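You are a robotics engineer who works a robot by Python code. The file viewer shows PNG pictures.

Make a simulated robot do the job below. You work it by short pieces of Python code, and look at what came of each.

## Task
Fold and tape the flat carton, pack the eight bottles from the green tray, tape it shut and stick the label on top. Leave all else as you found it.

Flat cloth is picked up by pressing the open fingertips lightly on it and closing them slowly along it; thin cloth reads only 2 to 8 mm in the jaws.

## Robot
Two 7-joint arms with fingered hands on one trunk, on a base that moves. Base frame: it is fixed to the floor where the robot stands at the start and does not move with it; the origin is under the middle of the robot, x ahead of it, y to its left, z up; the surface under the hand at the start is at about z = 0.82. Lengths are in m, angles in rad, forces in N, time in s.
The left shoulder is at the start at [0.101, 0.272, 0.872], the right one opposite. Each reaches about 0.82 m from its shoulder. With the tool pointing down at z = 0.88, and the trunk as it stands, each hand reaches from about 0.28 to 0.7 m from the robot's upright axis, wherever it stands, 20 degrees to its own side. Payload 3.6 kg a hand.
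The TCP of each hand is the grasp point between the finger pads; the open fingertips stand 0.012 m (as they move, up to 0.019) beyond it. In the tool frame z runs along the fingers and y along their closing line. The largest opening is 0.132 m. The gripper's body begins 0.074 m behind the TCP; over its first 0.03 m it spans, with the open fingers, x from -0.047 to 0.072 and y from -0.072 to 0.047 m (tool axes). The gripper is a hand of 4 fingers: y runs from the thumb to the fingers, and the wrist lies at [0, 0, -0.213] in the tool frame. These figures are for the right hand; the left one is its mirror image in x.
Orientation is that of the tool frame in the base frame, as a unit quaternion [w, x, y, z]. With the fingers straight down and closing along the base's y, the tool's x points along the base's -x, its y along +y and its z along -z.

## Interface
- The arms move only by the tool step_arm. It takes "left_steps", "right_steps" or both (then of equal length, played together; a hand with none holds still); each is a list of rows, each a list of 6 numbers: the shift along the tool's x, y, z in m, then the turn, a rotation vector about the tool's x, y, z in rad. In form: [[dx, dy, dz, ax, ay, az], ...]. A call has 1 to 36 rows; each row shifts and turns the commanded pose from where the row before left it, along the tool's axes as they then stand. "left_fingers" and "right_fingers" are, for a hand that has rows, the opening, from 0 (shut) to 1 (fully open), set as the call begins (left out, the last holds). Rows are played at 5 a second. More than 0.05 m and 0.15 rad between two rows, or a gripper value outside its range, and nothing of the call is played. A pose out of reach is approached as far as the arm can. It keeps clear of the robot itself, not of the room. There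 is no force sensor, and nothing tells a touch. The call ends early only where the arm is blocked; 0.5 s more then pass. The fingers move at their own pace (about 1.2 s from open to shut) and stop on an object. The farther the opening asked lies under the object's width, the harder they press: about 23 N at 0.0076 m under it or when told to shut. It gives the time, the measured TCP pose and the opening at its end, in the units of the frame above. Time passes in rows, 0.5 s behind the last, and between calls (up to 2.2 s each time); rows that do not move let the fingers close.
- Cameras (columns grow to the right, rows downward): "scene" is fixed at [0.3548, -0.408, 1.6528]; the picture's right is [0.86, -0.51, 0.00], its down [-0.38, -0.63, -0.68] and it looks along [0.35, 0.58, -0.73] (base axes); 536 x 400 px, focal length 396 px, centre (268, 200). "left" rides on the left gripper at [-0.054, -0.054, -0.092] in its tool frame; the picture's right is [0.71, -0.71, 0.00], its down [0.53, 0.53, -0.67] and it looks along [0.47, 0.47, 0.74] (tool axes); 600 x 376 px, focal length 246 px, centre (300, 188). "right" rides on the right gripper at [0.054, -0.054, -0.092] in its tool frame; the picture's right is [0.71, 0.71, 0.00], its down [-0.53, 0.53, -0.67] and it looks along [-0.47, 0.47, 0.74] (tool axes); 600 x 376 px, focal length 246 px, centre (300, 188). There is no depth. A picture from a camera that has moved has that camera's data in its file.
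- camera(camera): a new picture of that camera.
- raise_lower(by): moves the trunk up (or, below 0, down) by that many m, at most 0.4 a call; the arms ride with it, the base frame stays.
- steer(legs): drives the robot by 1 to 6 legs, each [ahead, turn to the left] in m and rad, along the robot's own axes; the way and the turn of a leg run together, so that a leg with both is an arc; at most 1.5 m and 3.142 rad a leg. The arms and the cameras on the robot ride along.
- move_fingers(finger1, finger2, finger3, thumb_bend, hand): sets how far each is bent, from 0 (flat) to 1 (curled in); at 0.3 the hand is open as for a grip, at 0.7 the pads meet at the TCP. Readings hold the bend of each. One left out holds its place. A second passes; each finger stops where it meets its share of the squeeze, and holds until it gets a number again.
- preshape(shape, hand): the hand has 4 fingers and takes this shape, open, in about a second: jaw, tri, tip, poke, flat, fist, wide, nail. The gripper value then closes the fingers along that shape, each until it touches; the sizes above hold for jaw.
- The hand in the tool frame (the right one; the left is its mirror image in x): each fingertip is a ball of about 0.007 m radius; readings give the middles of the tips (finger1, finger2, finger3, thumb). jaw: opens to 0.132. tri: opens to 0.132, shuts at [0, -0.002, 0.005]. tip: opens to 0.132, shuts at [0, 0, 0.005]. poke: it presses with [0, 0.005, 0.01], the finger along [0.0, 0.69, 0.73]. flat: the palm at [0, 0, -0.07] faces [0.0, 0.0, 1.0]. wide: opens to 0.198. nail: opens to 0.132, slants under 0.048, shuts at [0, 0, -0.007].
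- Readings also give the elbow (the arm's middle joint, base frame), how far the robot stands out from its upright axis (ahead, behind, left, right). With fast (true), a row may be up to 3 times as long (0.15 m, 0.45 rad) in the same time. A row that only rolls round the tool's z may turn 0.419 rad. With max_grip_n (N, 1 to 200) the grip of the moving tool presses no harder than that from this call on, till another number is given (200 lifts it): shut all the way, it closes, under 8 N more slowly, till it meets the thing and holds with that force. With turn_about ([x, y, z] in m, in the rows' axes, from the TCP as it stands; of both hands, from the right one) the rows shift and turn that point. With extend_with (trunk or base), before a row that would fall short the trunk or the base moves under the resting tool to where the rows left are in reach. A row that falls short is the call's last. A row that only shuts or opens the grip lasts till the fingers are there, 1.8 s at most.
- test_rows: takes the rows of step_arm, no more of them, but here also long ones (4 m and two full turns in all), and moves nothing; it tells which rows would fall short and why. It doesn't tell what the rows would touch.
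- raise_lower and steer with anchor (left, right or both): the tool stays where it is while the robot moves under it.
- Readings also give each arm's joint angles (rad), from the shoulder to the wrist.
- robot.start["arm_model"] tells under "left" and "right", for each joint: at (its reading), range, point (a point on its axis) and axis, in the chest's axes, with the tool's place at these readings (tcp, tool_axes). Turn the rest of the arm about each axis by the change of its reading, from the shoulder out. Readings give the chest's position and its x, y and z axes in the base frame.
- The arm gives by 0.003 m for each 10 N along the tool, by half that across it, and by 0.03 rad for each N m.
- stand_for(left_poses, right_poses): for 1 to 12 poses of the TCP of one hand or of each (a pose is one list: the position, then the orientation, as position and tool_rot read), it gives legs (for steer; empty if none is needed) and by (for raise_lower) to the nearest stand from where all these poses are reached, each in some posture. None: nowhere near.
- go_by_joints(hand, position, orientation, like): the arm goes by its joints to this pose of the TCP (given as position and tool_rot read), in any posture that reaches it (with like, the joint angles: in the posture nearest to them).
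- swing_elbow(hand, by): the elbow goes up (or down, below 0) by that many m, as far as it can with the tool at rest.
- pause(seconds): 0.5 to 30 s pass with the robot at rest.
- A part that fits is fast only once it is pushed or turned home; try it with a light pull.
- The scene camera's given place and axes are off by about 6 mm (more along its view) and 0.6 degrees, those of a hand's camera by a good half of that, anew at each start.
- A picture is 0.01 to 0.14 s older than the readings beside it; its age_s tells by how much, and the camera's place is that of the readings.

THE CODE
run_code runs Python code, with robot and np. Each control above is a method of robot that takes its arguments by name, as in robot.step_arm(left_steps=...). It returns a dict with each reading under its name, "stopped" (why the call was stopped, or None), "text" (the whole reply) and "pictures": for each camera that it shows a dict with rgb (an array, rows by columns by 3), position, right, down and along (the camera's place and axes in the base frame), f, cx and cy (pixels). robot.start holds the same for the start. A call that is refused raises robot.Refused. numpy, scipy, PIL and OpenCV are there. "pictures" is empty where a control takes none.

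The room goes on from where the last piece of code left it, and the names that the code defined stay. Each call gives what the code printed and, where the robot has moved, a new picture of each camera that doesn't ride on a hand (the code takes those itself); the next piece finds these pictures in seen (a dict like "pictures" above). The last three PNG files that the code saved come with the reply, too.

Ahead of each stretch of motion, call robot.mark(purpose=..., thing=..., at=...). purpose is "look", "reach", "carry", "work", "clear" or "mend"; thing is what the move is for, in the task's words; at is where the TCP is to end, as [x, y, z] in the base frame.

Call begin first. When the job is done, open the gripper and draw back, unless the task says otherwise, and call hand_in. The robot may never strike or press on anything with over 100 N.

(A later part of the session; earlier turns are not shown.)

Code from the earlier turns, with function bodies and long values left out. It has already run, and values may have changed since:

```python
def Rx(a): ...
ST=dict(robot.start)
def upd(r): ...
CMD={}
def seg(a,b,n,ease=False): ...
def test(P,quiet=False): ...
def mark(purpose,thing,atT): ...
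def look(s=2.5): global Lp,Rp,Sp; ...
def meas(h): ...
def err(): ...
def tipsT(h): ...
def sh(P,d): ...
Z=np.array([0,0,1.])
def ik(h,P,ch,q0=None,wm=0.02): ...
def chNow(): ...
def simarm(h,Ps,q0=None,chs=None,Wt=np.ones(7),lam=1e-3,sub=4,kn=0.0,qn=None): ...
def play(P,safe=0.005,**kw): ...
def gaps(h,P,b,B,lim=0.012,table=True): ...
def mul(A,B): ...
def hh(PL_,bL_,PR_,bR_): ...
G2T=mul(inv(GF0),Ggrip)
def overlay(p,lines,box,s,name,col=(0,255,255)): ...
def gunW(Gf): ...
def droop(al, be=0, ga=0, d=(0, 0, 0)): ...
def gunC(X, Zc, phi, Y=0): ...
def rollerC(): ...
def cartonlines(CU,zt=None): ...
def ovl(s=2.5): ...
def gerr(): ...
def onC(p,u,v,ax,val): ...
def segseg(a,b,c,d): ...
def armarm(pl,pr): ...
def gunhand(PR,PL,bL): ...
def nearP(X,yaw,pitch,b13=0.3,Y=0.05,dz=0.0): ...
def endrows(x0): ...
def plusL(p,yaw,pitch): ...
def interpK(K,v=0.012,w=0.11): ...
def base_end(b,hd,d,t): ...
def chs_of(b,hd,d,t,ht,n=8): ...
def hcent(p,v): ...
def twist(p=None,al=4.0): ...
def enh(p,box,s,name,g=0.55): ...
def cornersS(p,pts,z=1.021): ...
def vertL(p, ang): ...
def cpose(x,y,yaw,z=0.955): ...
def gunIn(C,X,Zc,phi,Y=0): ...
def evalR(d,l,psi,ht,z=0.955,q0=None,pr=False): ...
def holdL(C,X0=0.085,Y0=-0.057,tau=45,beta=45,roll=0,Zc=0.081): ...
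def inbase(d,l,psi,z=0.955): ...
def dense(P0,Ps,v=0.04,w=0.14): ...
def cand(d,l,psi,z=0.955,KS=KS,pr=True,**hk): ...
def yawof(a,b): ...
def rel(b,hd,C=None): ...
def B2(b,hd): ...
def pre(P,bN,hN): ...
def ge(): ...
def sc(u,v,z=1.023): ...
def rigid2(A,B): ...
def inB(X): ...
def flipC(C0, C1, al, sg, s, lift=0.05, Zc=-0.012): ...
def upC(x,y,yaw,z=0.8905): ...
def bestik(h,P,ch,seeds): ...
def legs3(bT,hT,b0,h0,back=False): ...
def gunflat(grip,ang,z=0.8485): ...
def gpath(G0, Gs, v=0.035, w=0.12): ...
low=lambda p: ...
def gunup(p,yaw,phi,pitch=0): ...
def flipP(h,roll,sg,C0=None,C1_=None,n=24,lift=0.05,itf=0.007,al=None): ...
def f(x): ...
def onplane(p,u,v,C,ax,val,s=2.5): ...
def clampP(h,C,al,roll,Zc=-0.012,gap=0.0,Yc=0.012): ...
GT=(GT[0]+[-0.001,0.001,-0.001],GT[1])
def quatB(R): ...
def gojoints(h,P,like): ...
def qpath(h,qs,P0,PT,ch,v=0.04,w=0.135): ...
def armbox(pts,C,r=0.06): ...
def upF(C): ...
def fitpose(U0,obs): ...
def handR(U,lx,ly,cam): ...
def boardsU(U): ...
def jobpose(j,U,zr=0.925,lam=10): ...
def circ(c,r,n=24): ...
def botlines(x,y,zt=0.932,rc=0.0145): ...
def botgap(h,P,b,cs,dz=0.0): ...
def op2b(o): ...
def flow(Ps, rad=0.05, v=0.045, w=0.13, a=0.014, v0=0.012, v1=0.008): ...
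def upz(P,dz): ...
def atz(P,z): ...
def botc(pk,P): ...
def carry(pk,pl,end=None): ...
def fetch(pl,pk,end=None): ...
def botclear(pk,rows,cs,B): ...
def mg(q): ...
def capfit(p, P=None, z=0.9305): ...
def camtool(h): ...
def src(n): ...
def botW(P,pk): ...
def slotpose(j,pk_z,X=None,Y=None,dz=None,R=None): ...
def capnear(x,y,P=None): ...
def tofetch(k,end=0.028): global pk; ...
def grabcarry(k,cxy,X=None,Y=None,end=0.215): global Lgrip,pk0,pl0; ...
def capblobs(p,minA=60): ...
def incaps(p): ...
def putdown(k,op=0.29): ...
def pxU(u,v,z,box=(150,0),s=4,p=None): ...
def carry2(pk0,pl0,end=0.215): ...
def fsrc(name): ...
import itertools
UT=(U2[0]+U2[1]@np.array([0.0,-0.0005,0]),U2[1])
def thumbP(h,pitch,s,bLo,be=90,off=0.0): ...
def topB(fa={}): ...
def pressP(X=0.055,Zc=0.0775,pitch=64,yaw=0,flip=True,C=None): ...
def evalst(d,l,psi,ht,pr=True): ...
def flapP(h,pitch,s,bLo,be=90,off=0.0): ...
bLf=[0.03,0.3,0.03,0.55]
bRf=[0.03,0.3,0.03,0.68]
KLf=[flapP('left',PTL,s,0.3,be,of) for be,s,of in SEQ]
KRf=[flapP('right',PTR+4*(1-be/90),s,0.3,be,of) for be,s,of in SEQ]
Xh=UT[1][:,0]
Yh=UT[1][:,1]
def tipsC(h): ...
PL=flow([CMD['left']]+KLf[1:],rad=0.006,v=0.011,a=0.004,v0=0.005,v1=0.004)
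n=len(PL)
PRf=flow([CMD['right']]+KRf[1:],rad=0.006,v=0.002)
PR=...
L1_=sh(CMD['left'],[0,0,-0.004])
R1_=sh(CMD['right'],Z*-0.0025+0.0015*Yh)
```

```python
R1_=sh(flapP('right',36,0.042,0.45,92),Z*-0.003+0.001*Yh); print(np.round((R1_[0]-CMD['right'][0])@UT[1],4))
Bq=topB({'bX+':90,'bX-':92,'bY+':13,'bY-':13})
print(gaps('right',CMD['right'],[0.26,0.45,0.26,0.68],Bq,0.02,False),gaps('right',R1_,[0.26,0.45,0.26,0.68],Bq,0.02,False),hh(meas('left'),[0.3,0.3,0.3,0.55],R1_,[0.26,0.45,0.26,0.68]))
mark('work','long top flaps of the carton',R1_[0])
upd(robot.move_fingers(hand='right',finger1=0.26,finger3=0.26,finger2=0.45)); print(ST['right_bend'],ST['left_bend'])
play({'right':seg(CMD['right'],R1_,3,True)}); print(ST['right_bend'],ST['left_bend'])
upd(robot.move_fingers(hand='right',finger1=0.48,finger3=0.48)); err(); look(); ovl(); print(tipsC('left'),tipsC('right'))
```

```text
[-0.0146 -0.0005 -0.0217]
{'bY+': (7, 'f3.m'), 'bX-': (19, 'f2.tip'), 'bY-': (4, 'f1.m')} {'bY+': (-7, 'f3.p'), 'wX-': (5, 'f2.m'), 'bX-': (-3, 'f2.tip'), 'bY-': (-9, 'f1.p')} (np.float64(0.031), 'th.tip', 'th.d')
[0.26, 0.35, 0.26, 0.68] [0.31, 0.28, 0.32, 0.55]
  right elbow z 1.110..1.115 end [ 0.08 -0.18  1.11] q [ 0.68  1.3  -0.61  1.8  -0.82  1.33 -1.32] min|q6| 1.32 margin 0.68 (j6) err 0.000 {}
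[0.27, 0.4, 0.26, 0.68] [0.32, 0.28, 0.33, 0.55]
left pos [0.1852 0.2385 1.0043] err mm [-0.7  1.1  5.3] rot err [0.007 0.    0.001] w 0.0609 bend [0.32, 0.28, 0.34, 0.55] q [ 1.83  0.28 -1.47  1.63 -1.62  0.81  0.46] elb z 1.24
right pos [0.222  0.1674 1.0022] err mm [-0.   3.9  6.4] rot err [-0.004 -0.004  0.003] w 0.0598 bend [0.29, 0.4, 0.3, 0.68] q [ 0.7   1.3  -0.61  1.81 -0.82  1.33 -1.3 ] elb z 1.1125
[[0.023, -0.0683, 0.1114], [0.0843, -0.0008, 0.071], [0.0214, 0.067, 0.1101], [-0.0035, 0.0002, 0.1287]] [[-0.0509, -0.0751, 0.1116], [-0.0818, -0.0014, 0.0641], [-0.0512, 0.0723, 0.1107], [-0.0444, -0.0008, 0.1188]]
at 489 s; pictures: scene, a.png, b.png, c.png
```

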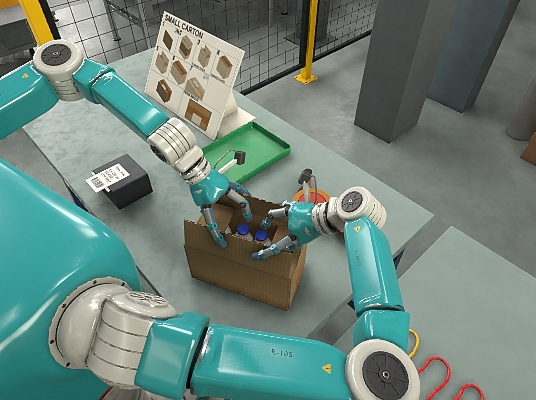

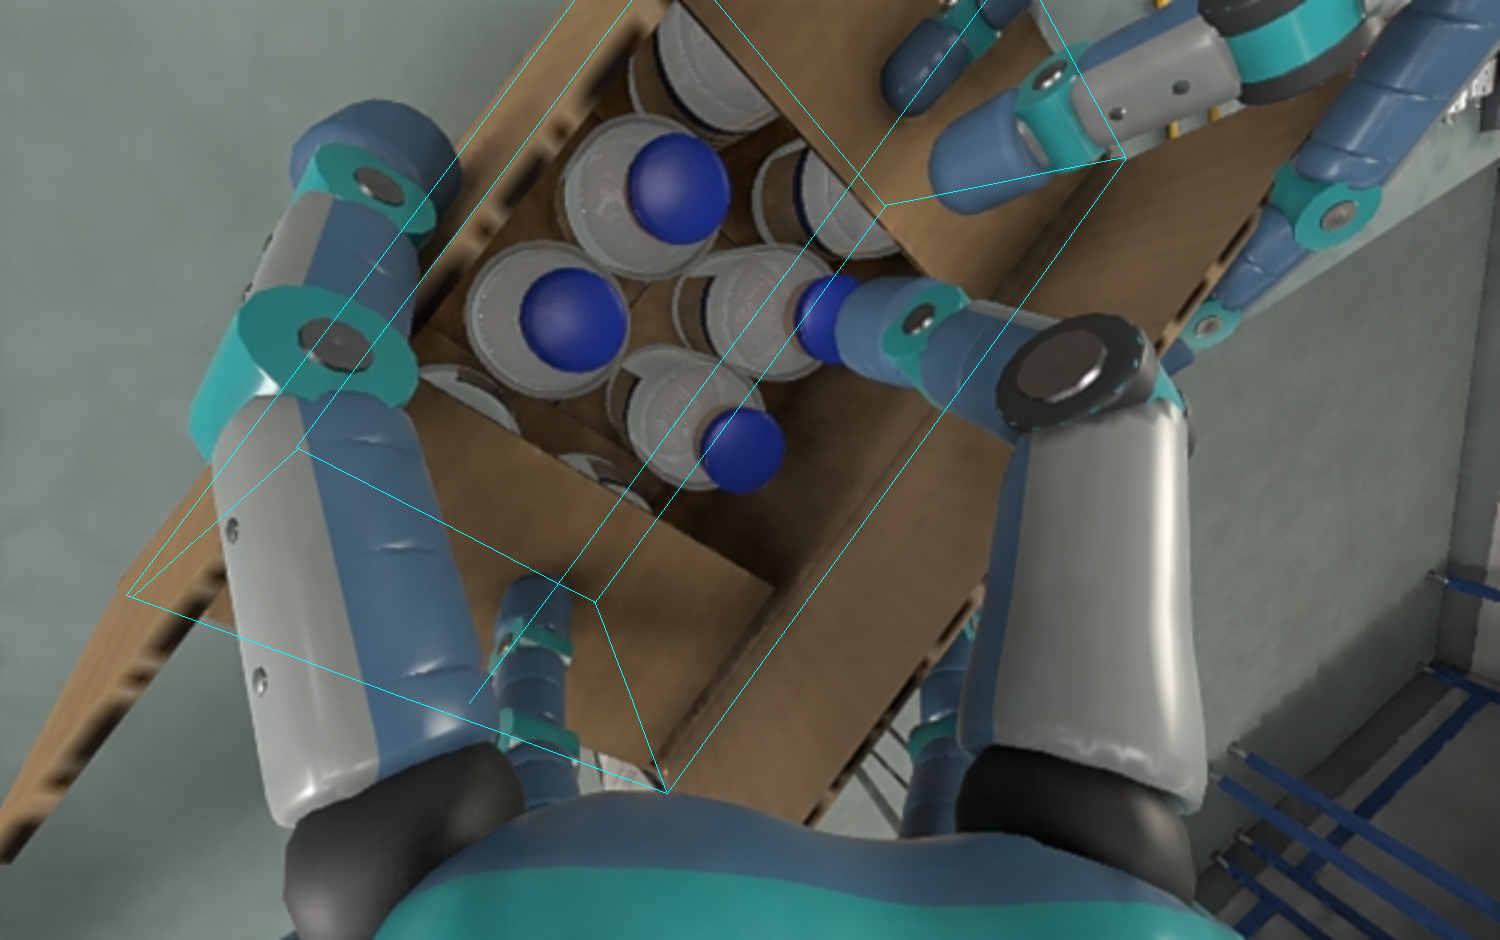

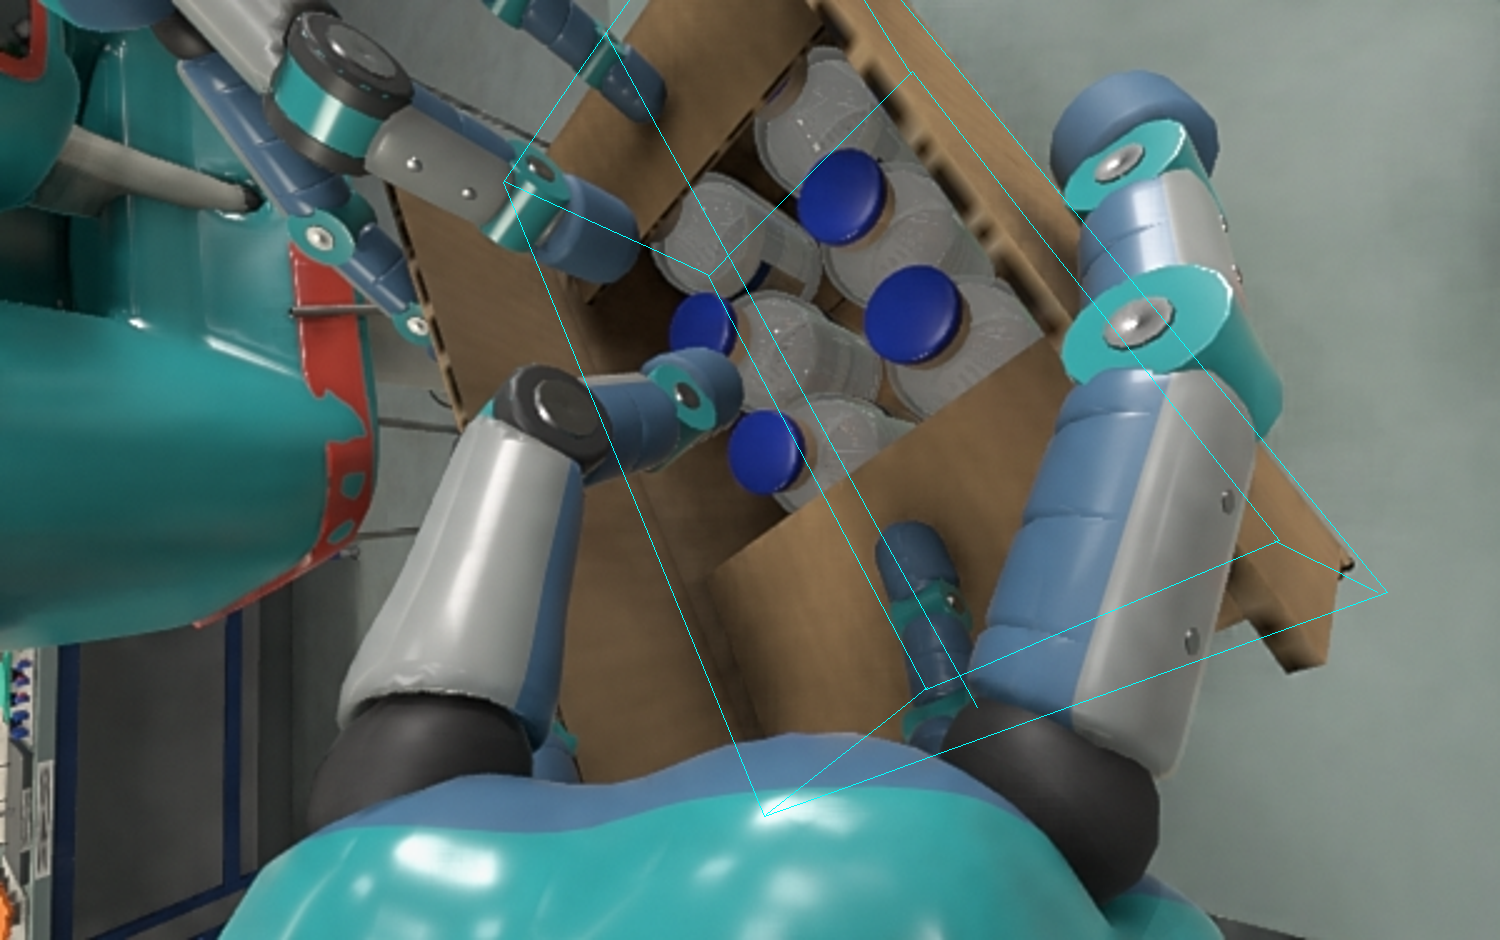

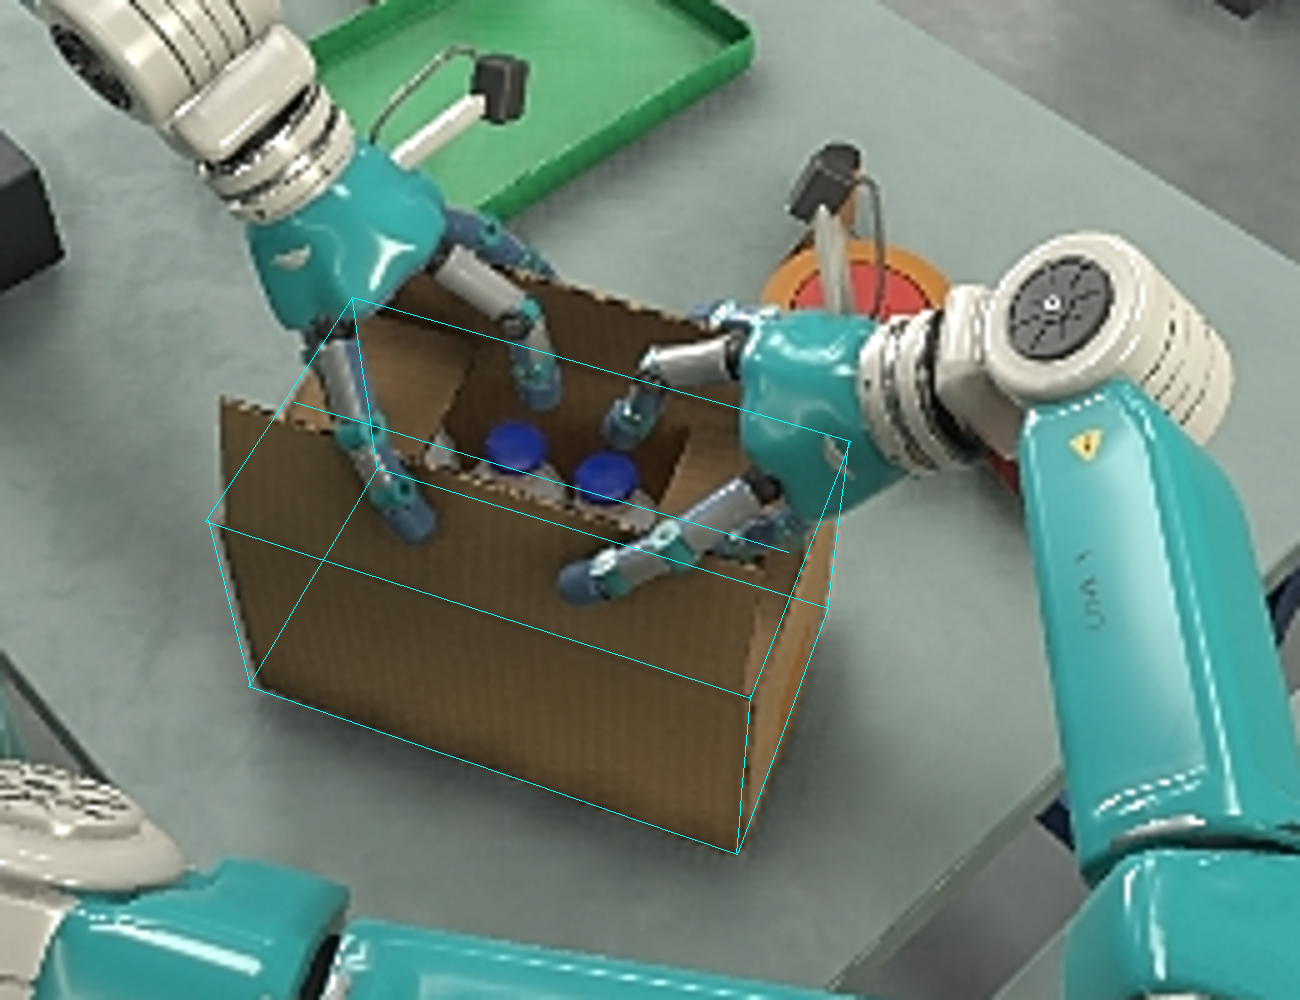

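```python
L1_=sh(CMD['left'],0.002*Xh+Z*-0.009)
print(hh(L1_,0.46,meas('right'),[0.3,0.4,0.3,0.68]))
mark('work','long top flaps of the carton',L1_[0])
play({'left':seg(CMD['left'],L1_,3,True)+[L1_]},left_fingers=0.58); err(); look(); ovl(); print(tipsC('left'),tipsC('right'))
```

```text
(np.float64(0.014), 'th.tip', 'th.tip')
  left elbow z 1.229..1.232 end [0.07 0.62 1.23] q [ 1.8   0.27 -1.49  1.63 -1.66  0.79  0.47] min|q6| 0.78 margin 0.68 (j2) err 0.000 {}
left pos [0.1857 0.2406 0.9953] err mm [0.6 1.4 5.4] rot err [-0.    -0.004  0.002] w 0.1007 bend [0.34, 0.59, 0.35, 0.42] q [ 1.81  0.29 -1.48  1.65 -1.66  0.79  0.48] elb z 1.2352
right pos [0.2218 0.1661 0.9996] err mm [-0.2  2.6  3.8] rot err [-0.002 -0.001  0.001] w 0.0595 bend [0.29, 0.4, 0.31, 0.68] q [ 0.7   1.3  -0.61  1.81 -0.82  1.33 -1.3 ] elb z 1.1119
[[0.0226, -0.0681, 0.1013], [0.0464, -0.0013, 0.0882], [0.0216, 0.062, 0.1003], [-0.0065, -0.0013, 0.1213]] [[-0.0522, -0.075, 0.1083], [-0.0828, -0.0012, 0.0609], [-0.052, 0.0712, 0.1083], [-0.0457, -0.0007, 0.1157]]
at 491 s; pictures: scene, a.png, b.png, c.png
```

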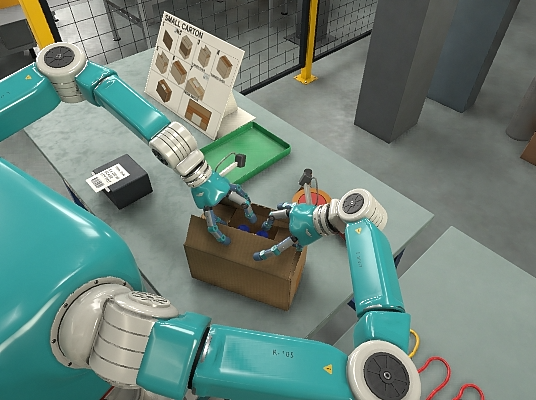

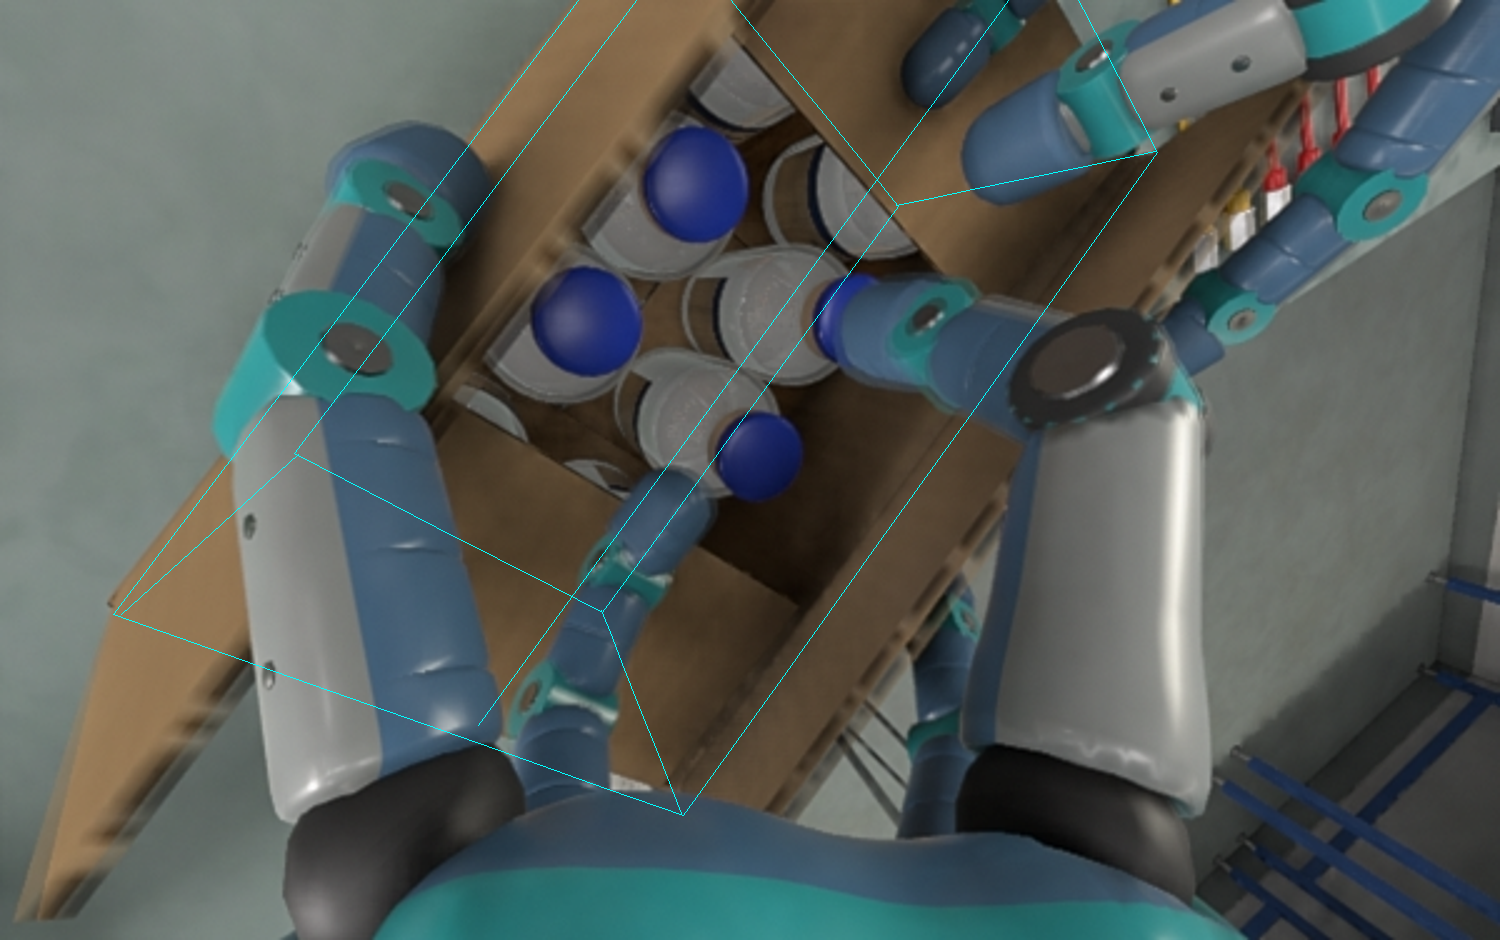

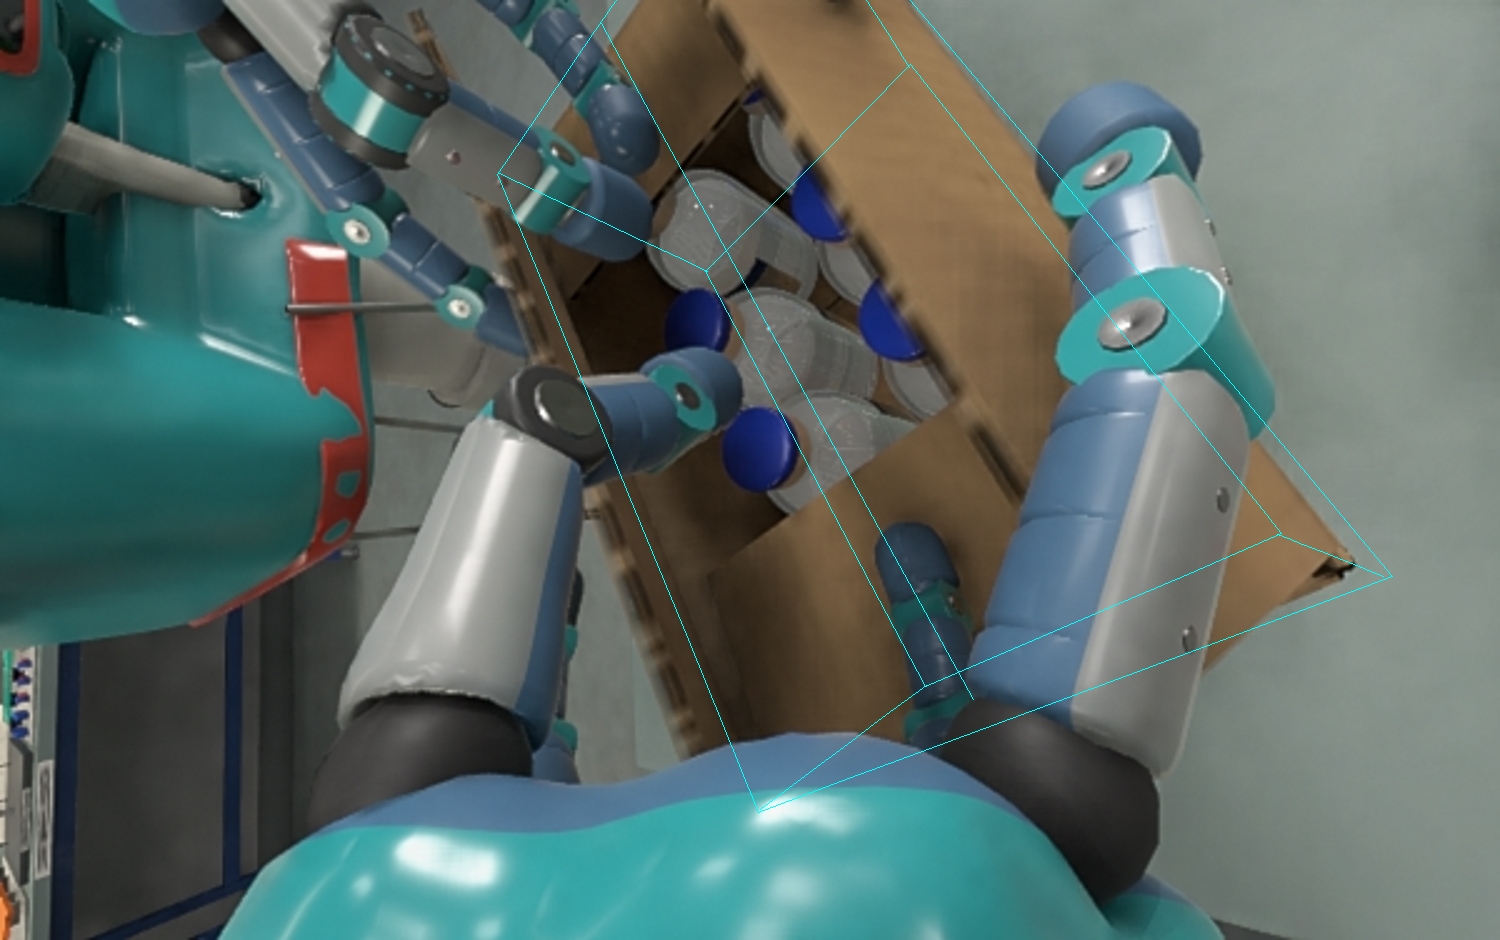

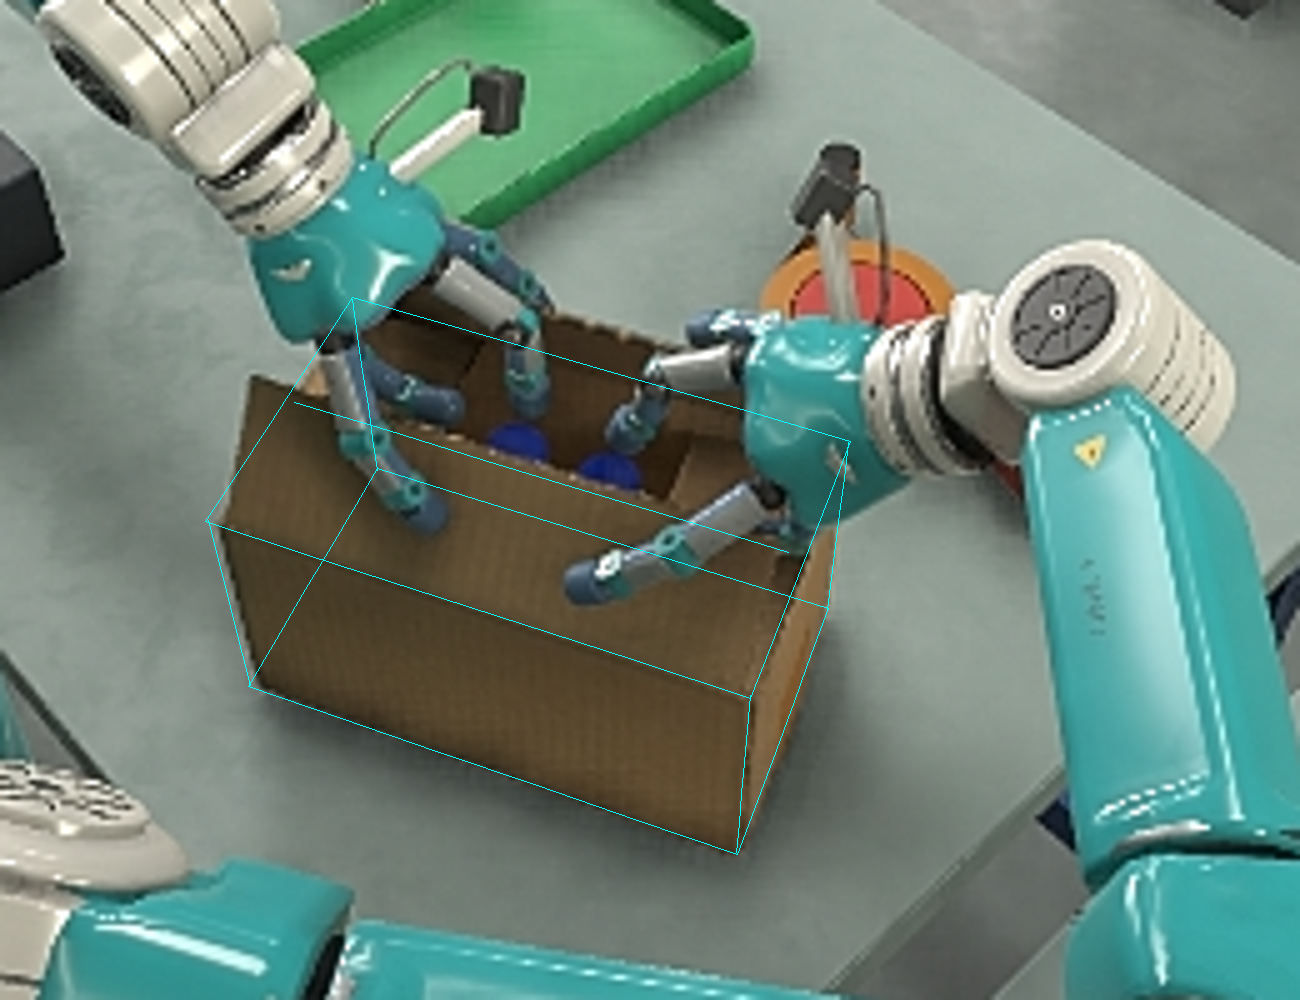

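```python
r=robot.camera(camera='left'); print(r['text'][:900])
look(); ovl()
```

```text
taken
at 491 s; pictures: a.png, b.png, c.png
```

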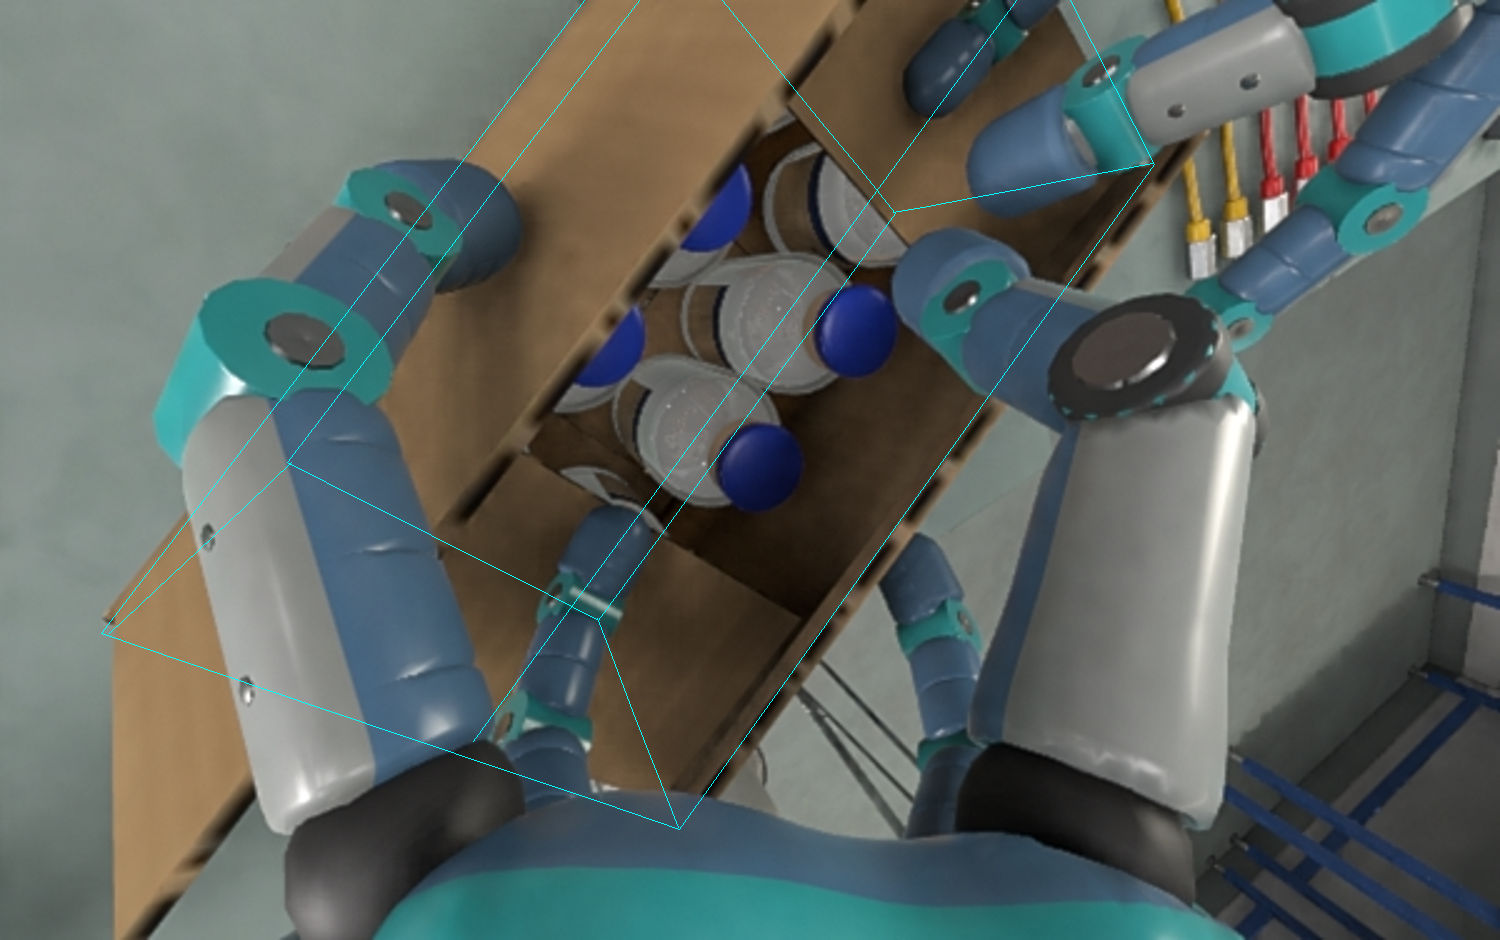

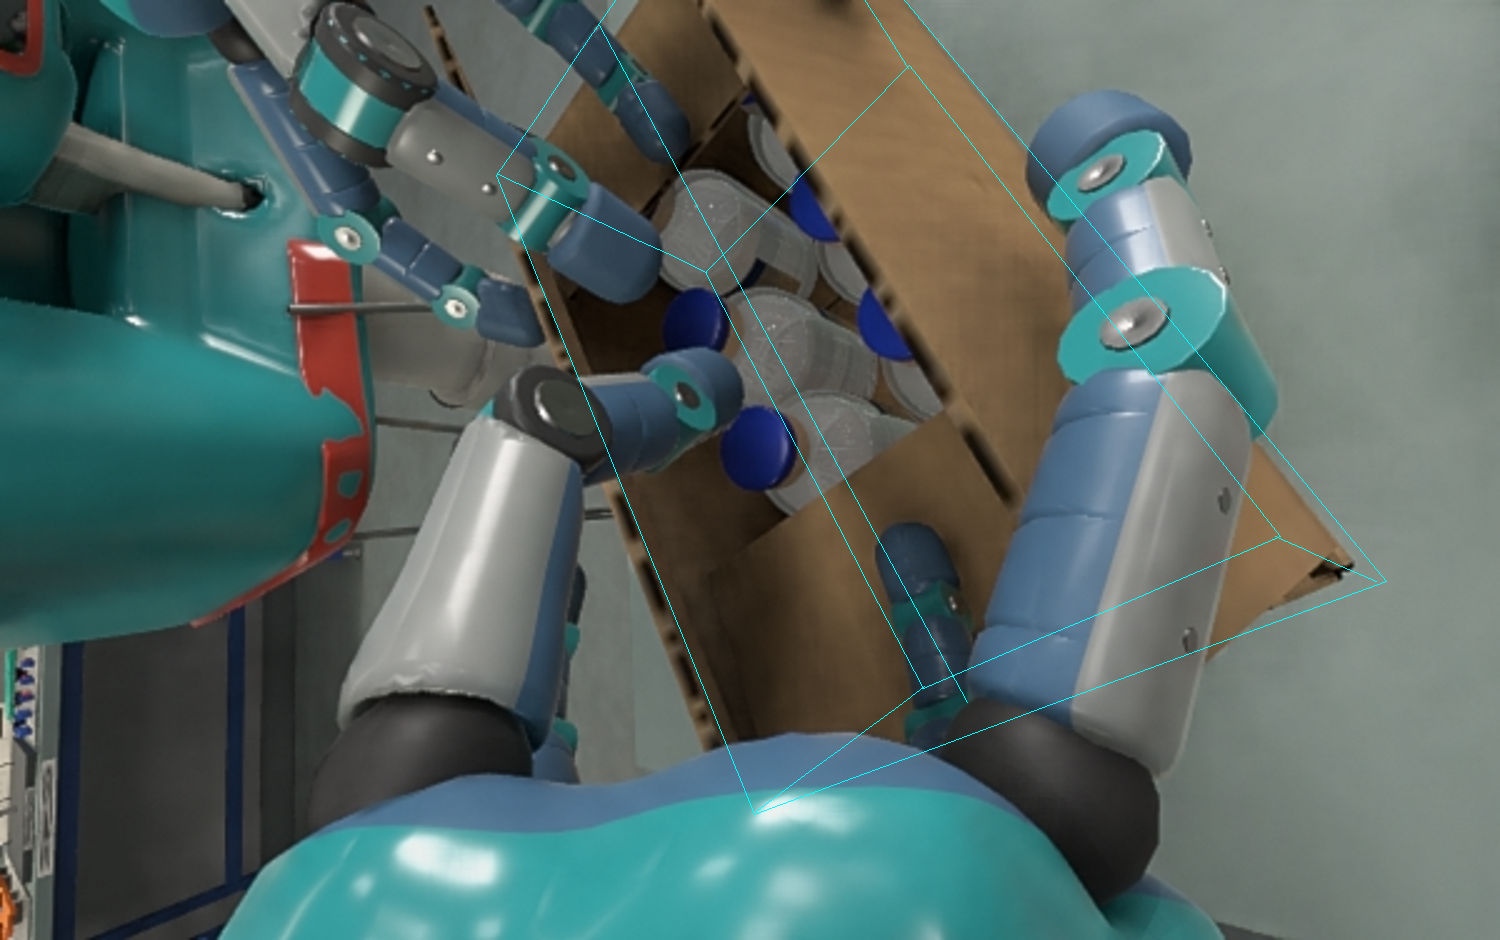

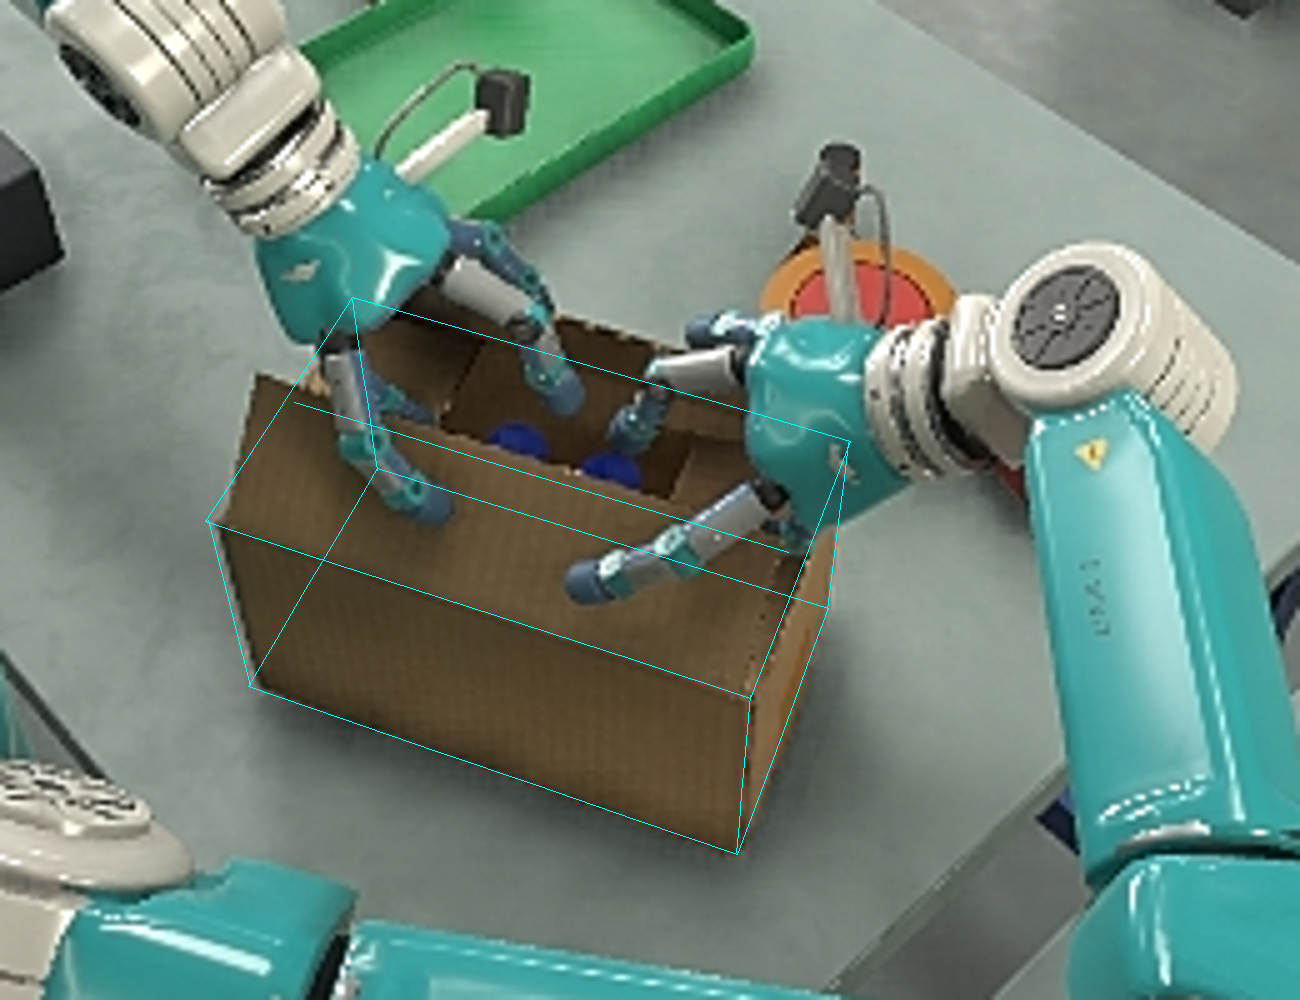

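```python
ch=chNow(); q0=np.array(ST['right_joint angles'])
Pg=mul(GT,G2T); Pg=(Pg[0]+Z*0.0007,Pg[1]); Pgh=upz(Pg,0.075); print(Pg[0])
W1=sh(CMD['right'],-0.008*Xh+Z*0.024); W2=sh(CMD['right'],-0.05*Xh+Z*0.065)
Pw=flow([CMD['right'],W1,W2],rad=0.012,v=0.022,v0=0.008,v1=0.02); qW=simarm('right',Pw)[-1][0]
qT=ik('right',Pgh,ch,np.array([1.25,0.9,-1.3,0.85,1.62,-1.4,-1.7]),wm=0.01)[0]; print(np.round(qW,2),np.round(qT,2))
Lm=meas('left'); B45=topB({'bX+':90,'bX-':90,'bY+':45,'bY-':45}); res=[]
for q5a,q5b,dq3,dq2,dq4 in itertools.product((-0.5,-0.1),(0.2,0.6),(0,0.3),(0,0.25),(0,-0.25)):
    qa=qW+(qT-qW)*0.35; qa[4]=q5a; qa[5]=0.4; qa[6]=(qW[4]+qW[6])+0.35*((qT[4]+qT[6])-(qW[4]+qW[6]))-q5a; qa[2]+=dq3; qa[1]+=dq2; qa[3]+=dq4
    qb=qW+(qT-qW)*0.65; qb[4]=q5b; qb[5]=-0.55; qb[6]=(qW[4]+qW[6])+0.65*((qT[4]+qT[6])-(qW[4]+qW[6]))-q5b; qb[2]+=dq3; qb[1]+=dq2; qb[3]+=dq4
    Pj=qpath('right',[qW,qa,qb,qT],W2,Pgh,ch,v=0.042,w=0.138)
    ok=[simarm('right',Pj,q0=qW,lam=lam,Wt=Wt,kn=kn,sub=3)[-1][0][5]<0 for lam,Wt,kn in ((0.05,np.ones(7),0),(0.02,np.array([2,2,2,2,1,1,1.]),0),(0.02,np.ones(7),0.005))]
    Lg_=sum(np.linalg.norm(a[0]-b[0]) for a,b in zip(Pj,Pj[1:])); g=min([v[0] for p in Pj for v in gaps('right',p,0.45,B45,0.08).values()]+[80]); hl=min(hh(Lm,0.46,p,0.45)[0] for p in Pj)
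    res.append((sum(ok),len(Pj),round(Lg_,2),g,hl,(q5a,q5b,dq3,dq2,dq4),Pj))
for r_ in sorted(res,key=lambda r:(-r[0],r[2]))[:14]: print(r_[:-1])
```

```text
[0.4455 0.1255 0.8534]
[ 0.76  1.38 -0.54  1.66 -0.71  1.51 -1.33] [ 1.44  0.88 -1.43  0.96  1.72 -1.44 -1.58]
(np.int64(3), 28, np.float64(0.69), 9, np.float64(0.066), (-0.5, 0.6, 0, 0, 0))
(np.int64(3), 28, np.float64(0.7), 16, np.float64(0.064), (-0.1, 0.6, 0, 0, 0))
(np.int64(3), 30, np.float64(0.74), 9, np.float64(0.066), (-0.5, 0.2, 0, 0, 0))
(np.int64(3), 31, np.float64(0.77), 19, np.float64(0.064), (-0.1, 0.2, 0, 0, 0))
(np.int64(3), 29, np.float64(0.79), 13, np.float64(0.078), (-0.5, 0.6, 0, 0, -0.25))
(np.int64(3), 29, np.float64(0.8), 16, np.float64(0.08), (-0.1, 0.6, 0, 0, -0.25))
(np.int64(3), 31, np.float64(0.81), 13, np.float64(0.079), (-0.5, 0.2, 0, 0, -0.25))
(np.int64(3), 32, np.float64(0.82), 18, np.float64(0.08), (-0.1, 0.2, 0, 0, -0.25))
(np.int64(3), 30, np.float64(0.85), 17, np.float64(0.078), (-0.5, 0.6, 0, 0.25, 0))
(np.int64(3), 29, np.float64(0.86), 22, np.float64(0.082), (-0.1, 0.6, 0, 0.25, 0))
(np.int64(3), 32, np.float64(0.89), 18, np.float64(0.079), (-0.5, 0.2, 0, 0.25, 0))
(np.int64(3), 30, np.float64(0.89), 19, np.float64(0.075), (-0.5, 0.6, 0.3, 0, 0))
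(np.int64(3), 30, np.float64(0.89), 26, np.float64(0.073), (-0.1, 0.6, 0.3, 0, 0))
(np.int64(3), 32, np.float64(0.91), 19, np.float64(0.075), (-0.5, 0.2, 0.3, 0, 0))
at 491 s; pictures: none, as the robot has not moved
```

```python
Pj=[r_ for r_ in res if r_[5]==(-0.1,0.6,0,0,0)][0][-1]
o=simarm('right',Pj,q0=qW)
for p,x in list(zip(Pj,o))[::2]: print(np.round(p[0],3),np.round(p[1][:,2],2),np.round(x[0],2),np.round(x[1][3],2),gaps('right',p,0.45,B45,0.04))
Bq=topB({'bX+':85,'bX-':120,'bY+':45,'bY-':45})
print([{k:v for k,v in gaps('right',p,[0.3,0.42,0.3,0.68],Bq,0.01).items() if k!='bX-'} for p in Pw])
print(test({'right':Pw+Pj+[Pg]}))
```

```text
[0.265 0.139 1.072] [-0.3   0.8  -0.51] [ 0.76  1.34 -0.53  1.64 -0.68  1.42 -1.28] [ 0.08 -0.18  1.13] {'bY-': (16, 'f2.tip')}
[0.309 0.172 1.096] [-0.15  0.92 -0.36] [ 0.77  1.27 -0.51  1.59 -0.64  1.22 -1.19] [ 0.1  -0.17  1.12] {}
[0.358 0.193 1.12 ] [ 0.03  0.98 -0.2 ] [ 0.78  1.2  -0.5   1.53 -0.61  1.01 -1.1 ] [ 0.11 -0.16  1.1 ] {}
[0.41  0.202 1.14 ] [ 0.22  0.97 -0.07] [ 0.81  1.14 -0.5   1.48 -0.6   0.8  -0.99] [ 0.12 -0.14  1.1 ] {}
[0.464 0.199 1.152] [0.42 0.91 0.02] [ 0.84  1.1  -0.53  1.43 -0.6   0.57 -0.88] [ 0.12 -0.13  1.09] {}
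[0.515 0.185 1.152] [0.61 0.79 0.05] [ 0.9   1.09 -0.63  1.38 -0.62  0.33 -0.72] [ 0.13 -0.12  1.1 ] {}
[0.559 0.163 1.14 ] [0.78 0.63 0.02] [ 1.04  1.13 -0.88  1.34 -0.59  0.06 -0.51] [ 0.14 -0.12  1.13] {}
[0.592 0.137 1.115] [ 0.89  0.45 -0.08] [ 1.28  1.17 -1.31  1.3  -0.35 -0.18 -0.38] [ 0.15 -0.1   1.17] {}
[0.609 0.112 1.08 ] [ 0.93  0.27 -0.23] [ 1.51  1.13 -1.7   1.25  0.06 -0.32 -0.41] [ 0.17 -0.08  1.21] {}
[0.61  0.092 1.039] [ 0.9   0.12 -0.41] [ 1.68  1.04 -2.03  1.19  0.54 -0.36 -0.51] [ 0.18 -0.05  1.24] {}
[0.594 0.081 0.998] [ 0.79  0.   -0.61] [ 1.8   0.91 -2.32  1.13  1.21 -0.37 -0.81] [ 0.18 -0.01  1.26] {}
[0.562 0.08  0.961] [ 0.61 -0.07 -0.79] [ 1.77  0.89 -2.25  1.08  1.69 -0.58 -1.23] [ 0.19 -0.    1.25] {}
[0.519 0.091 0.936] [ 0.38 -0.08 -0.92] [ 1.73  0.88 -2.14  1.03  1.92 -0.84 -1.45] [0.19 0.   1.24] {}
[0.47  0.112 0.927] [ 0.12 -0.04 -0.99] [ 1.7   0.85 -2.06  0.98  2.1  -1.09 -1.61] [0.19 0.01 1.23] {}
[{}, {}, {}, {}, {}]
34 rows; every row is in reach
right fingertips at the last pose, as now bent (base frame): [[0.816, -0.008, 0.849], [0.824, 0.082, 0.847], [0.912, 0.093, 0.849], [0.872, 0.036, 0.849]]
True
at 491 s; pictures: scene
```

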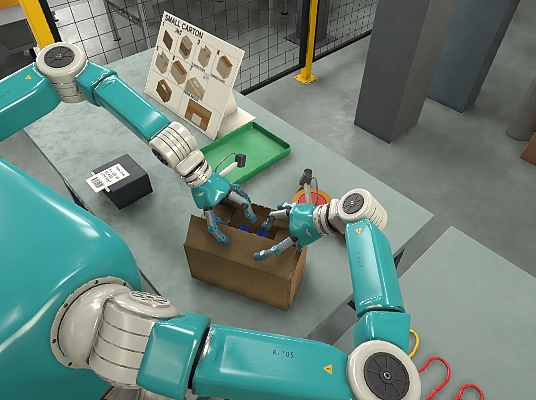

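```python
L1_=sh(CMD['left'],0.003*Xh+Z*0.008)
mark('clear','short top flaps of the carton',W2[0])
play({'right':Pw,'left':seg(CMD['left'],L1_,len(Pw),True)})
mark('work','long top flaps of the carton',L1_[0]-Z*0.035)
upd(robot.move_fingers(hand='left',finger2=0.82,finger1=0.55,finger3=0.55,thumb_bend=0.47)); err(); look(); ovl(); print(tipsC('left'),tipsC('right'))
```

```text
right elbow z 1.115..1.142 end [ 0.08 -0.19  1.14] q [ 0.76  1.38 -0.54  1.66 -0.71  1.51 -1.33] min|q6| 1.34 margin 0.49 (j6) err 0.000 {}
  left elbow z 1.230..1.234 end [0.07 0.62 1.23] q [ 1.81  0.29 -1.48  1.65 -1.65  0.8   0.47] min|q6| 0.79 margin 0.68 (j2) err 0.000 {}
left pos [0.1822 0.2407 1.0028] err mm [-1.4 -1.2  4.9] rot err [-0.006 -0.004  0.003] w 0.0413 bend [0.54, 0.68, 0.49, 0.47] q [ 1.82  0.3  -1.48  1.66 -1.65  0.79  0.49] elb z 1.2389
right pos [0.2456 0.1209 1.0604] err mm [ 1.1  2.1 -0.4] rot err [ 0.002 -0.002  0.002] w 0.0563 bend [0.31, 0.38, 0.32, 0.68] q [ 0.77  1.38 -0.55  1.67 -0.71  1.51 -1.33] elb z 1.142
[[0.0267, -0.0322, 0.1105], [0.0406, 0.0013, 0.1053], [0.025, 0.0422, 0.1092], [-0.011, 0.0015, 0.1354]] [[-0.1021, -0.0715, 0.1695], [-0.137, -0.0013, 0.1193], [-0.1027, 0.0678, 0.1686], [-0.0965, -0.001, 0.177]]
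at 493 s; pictures: scene, a.png, b.png, c.png
```

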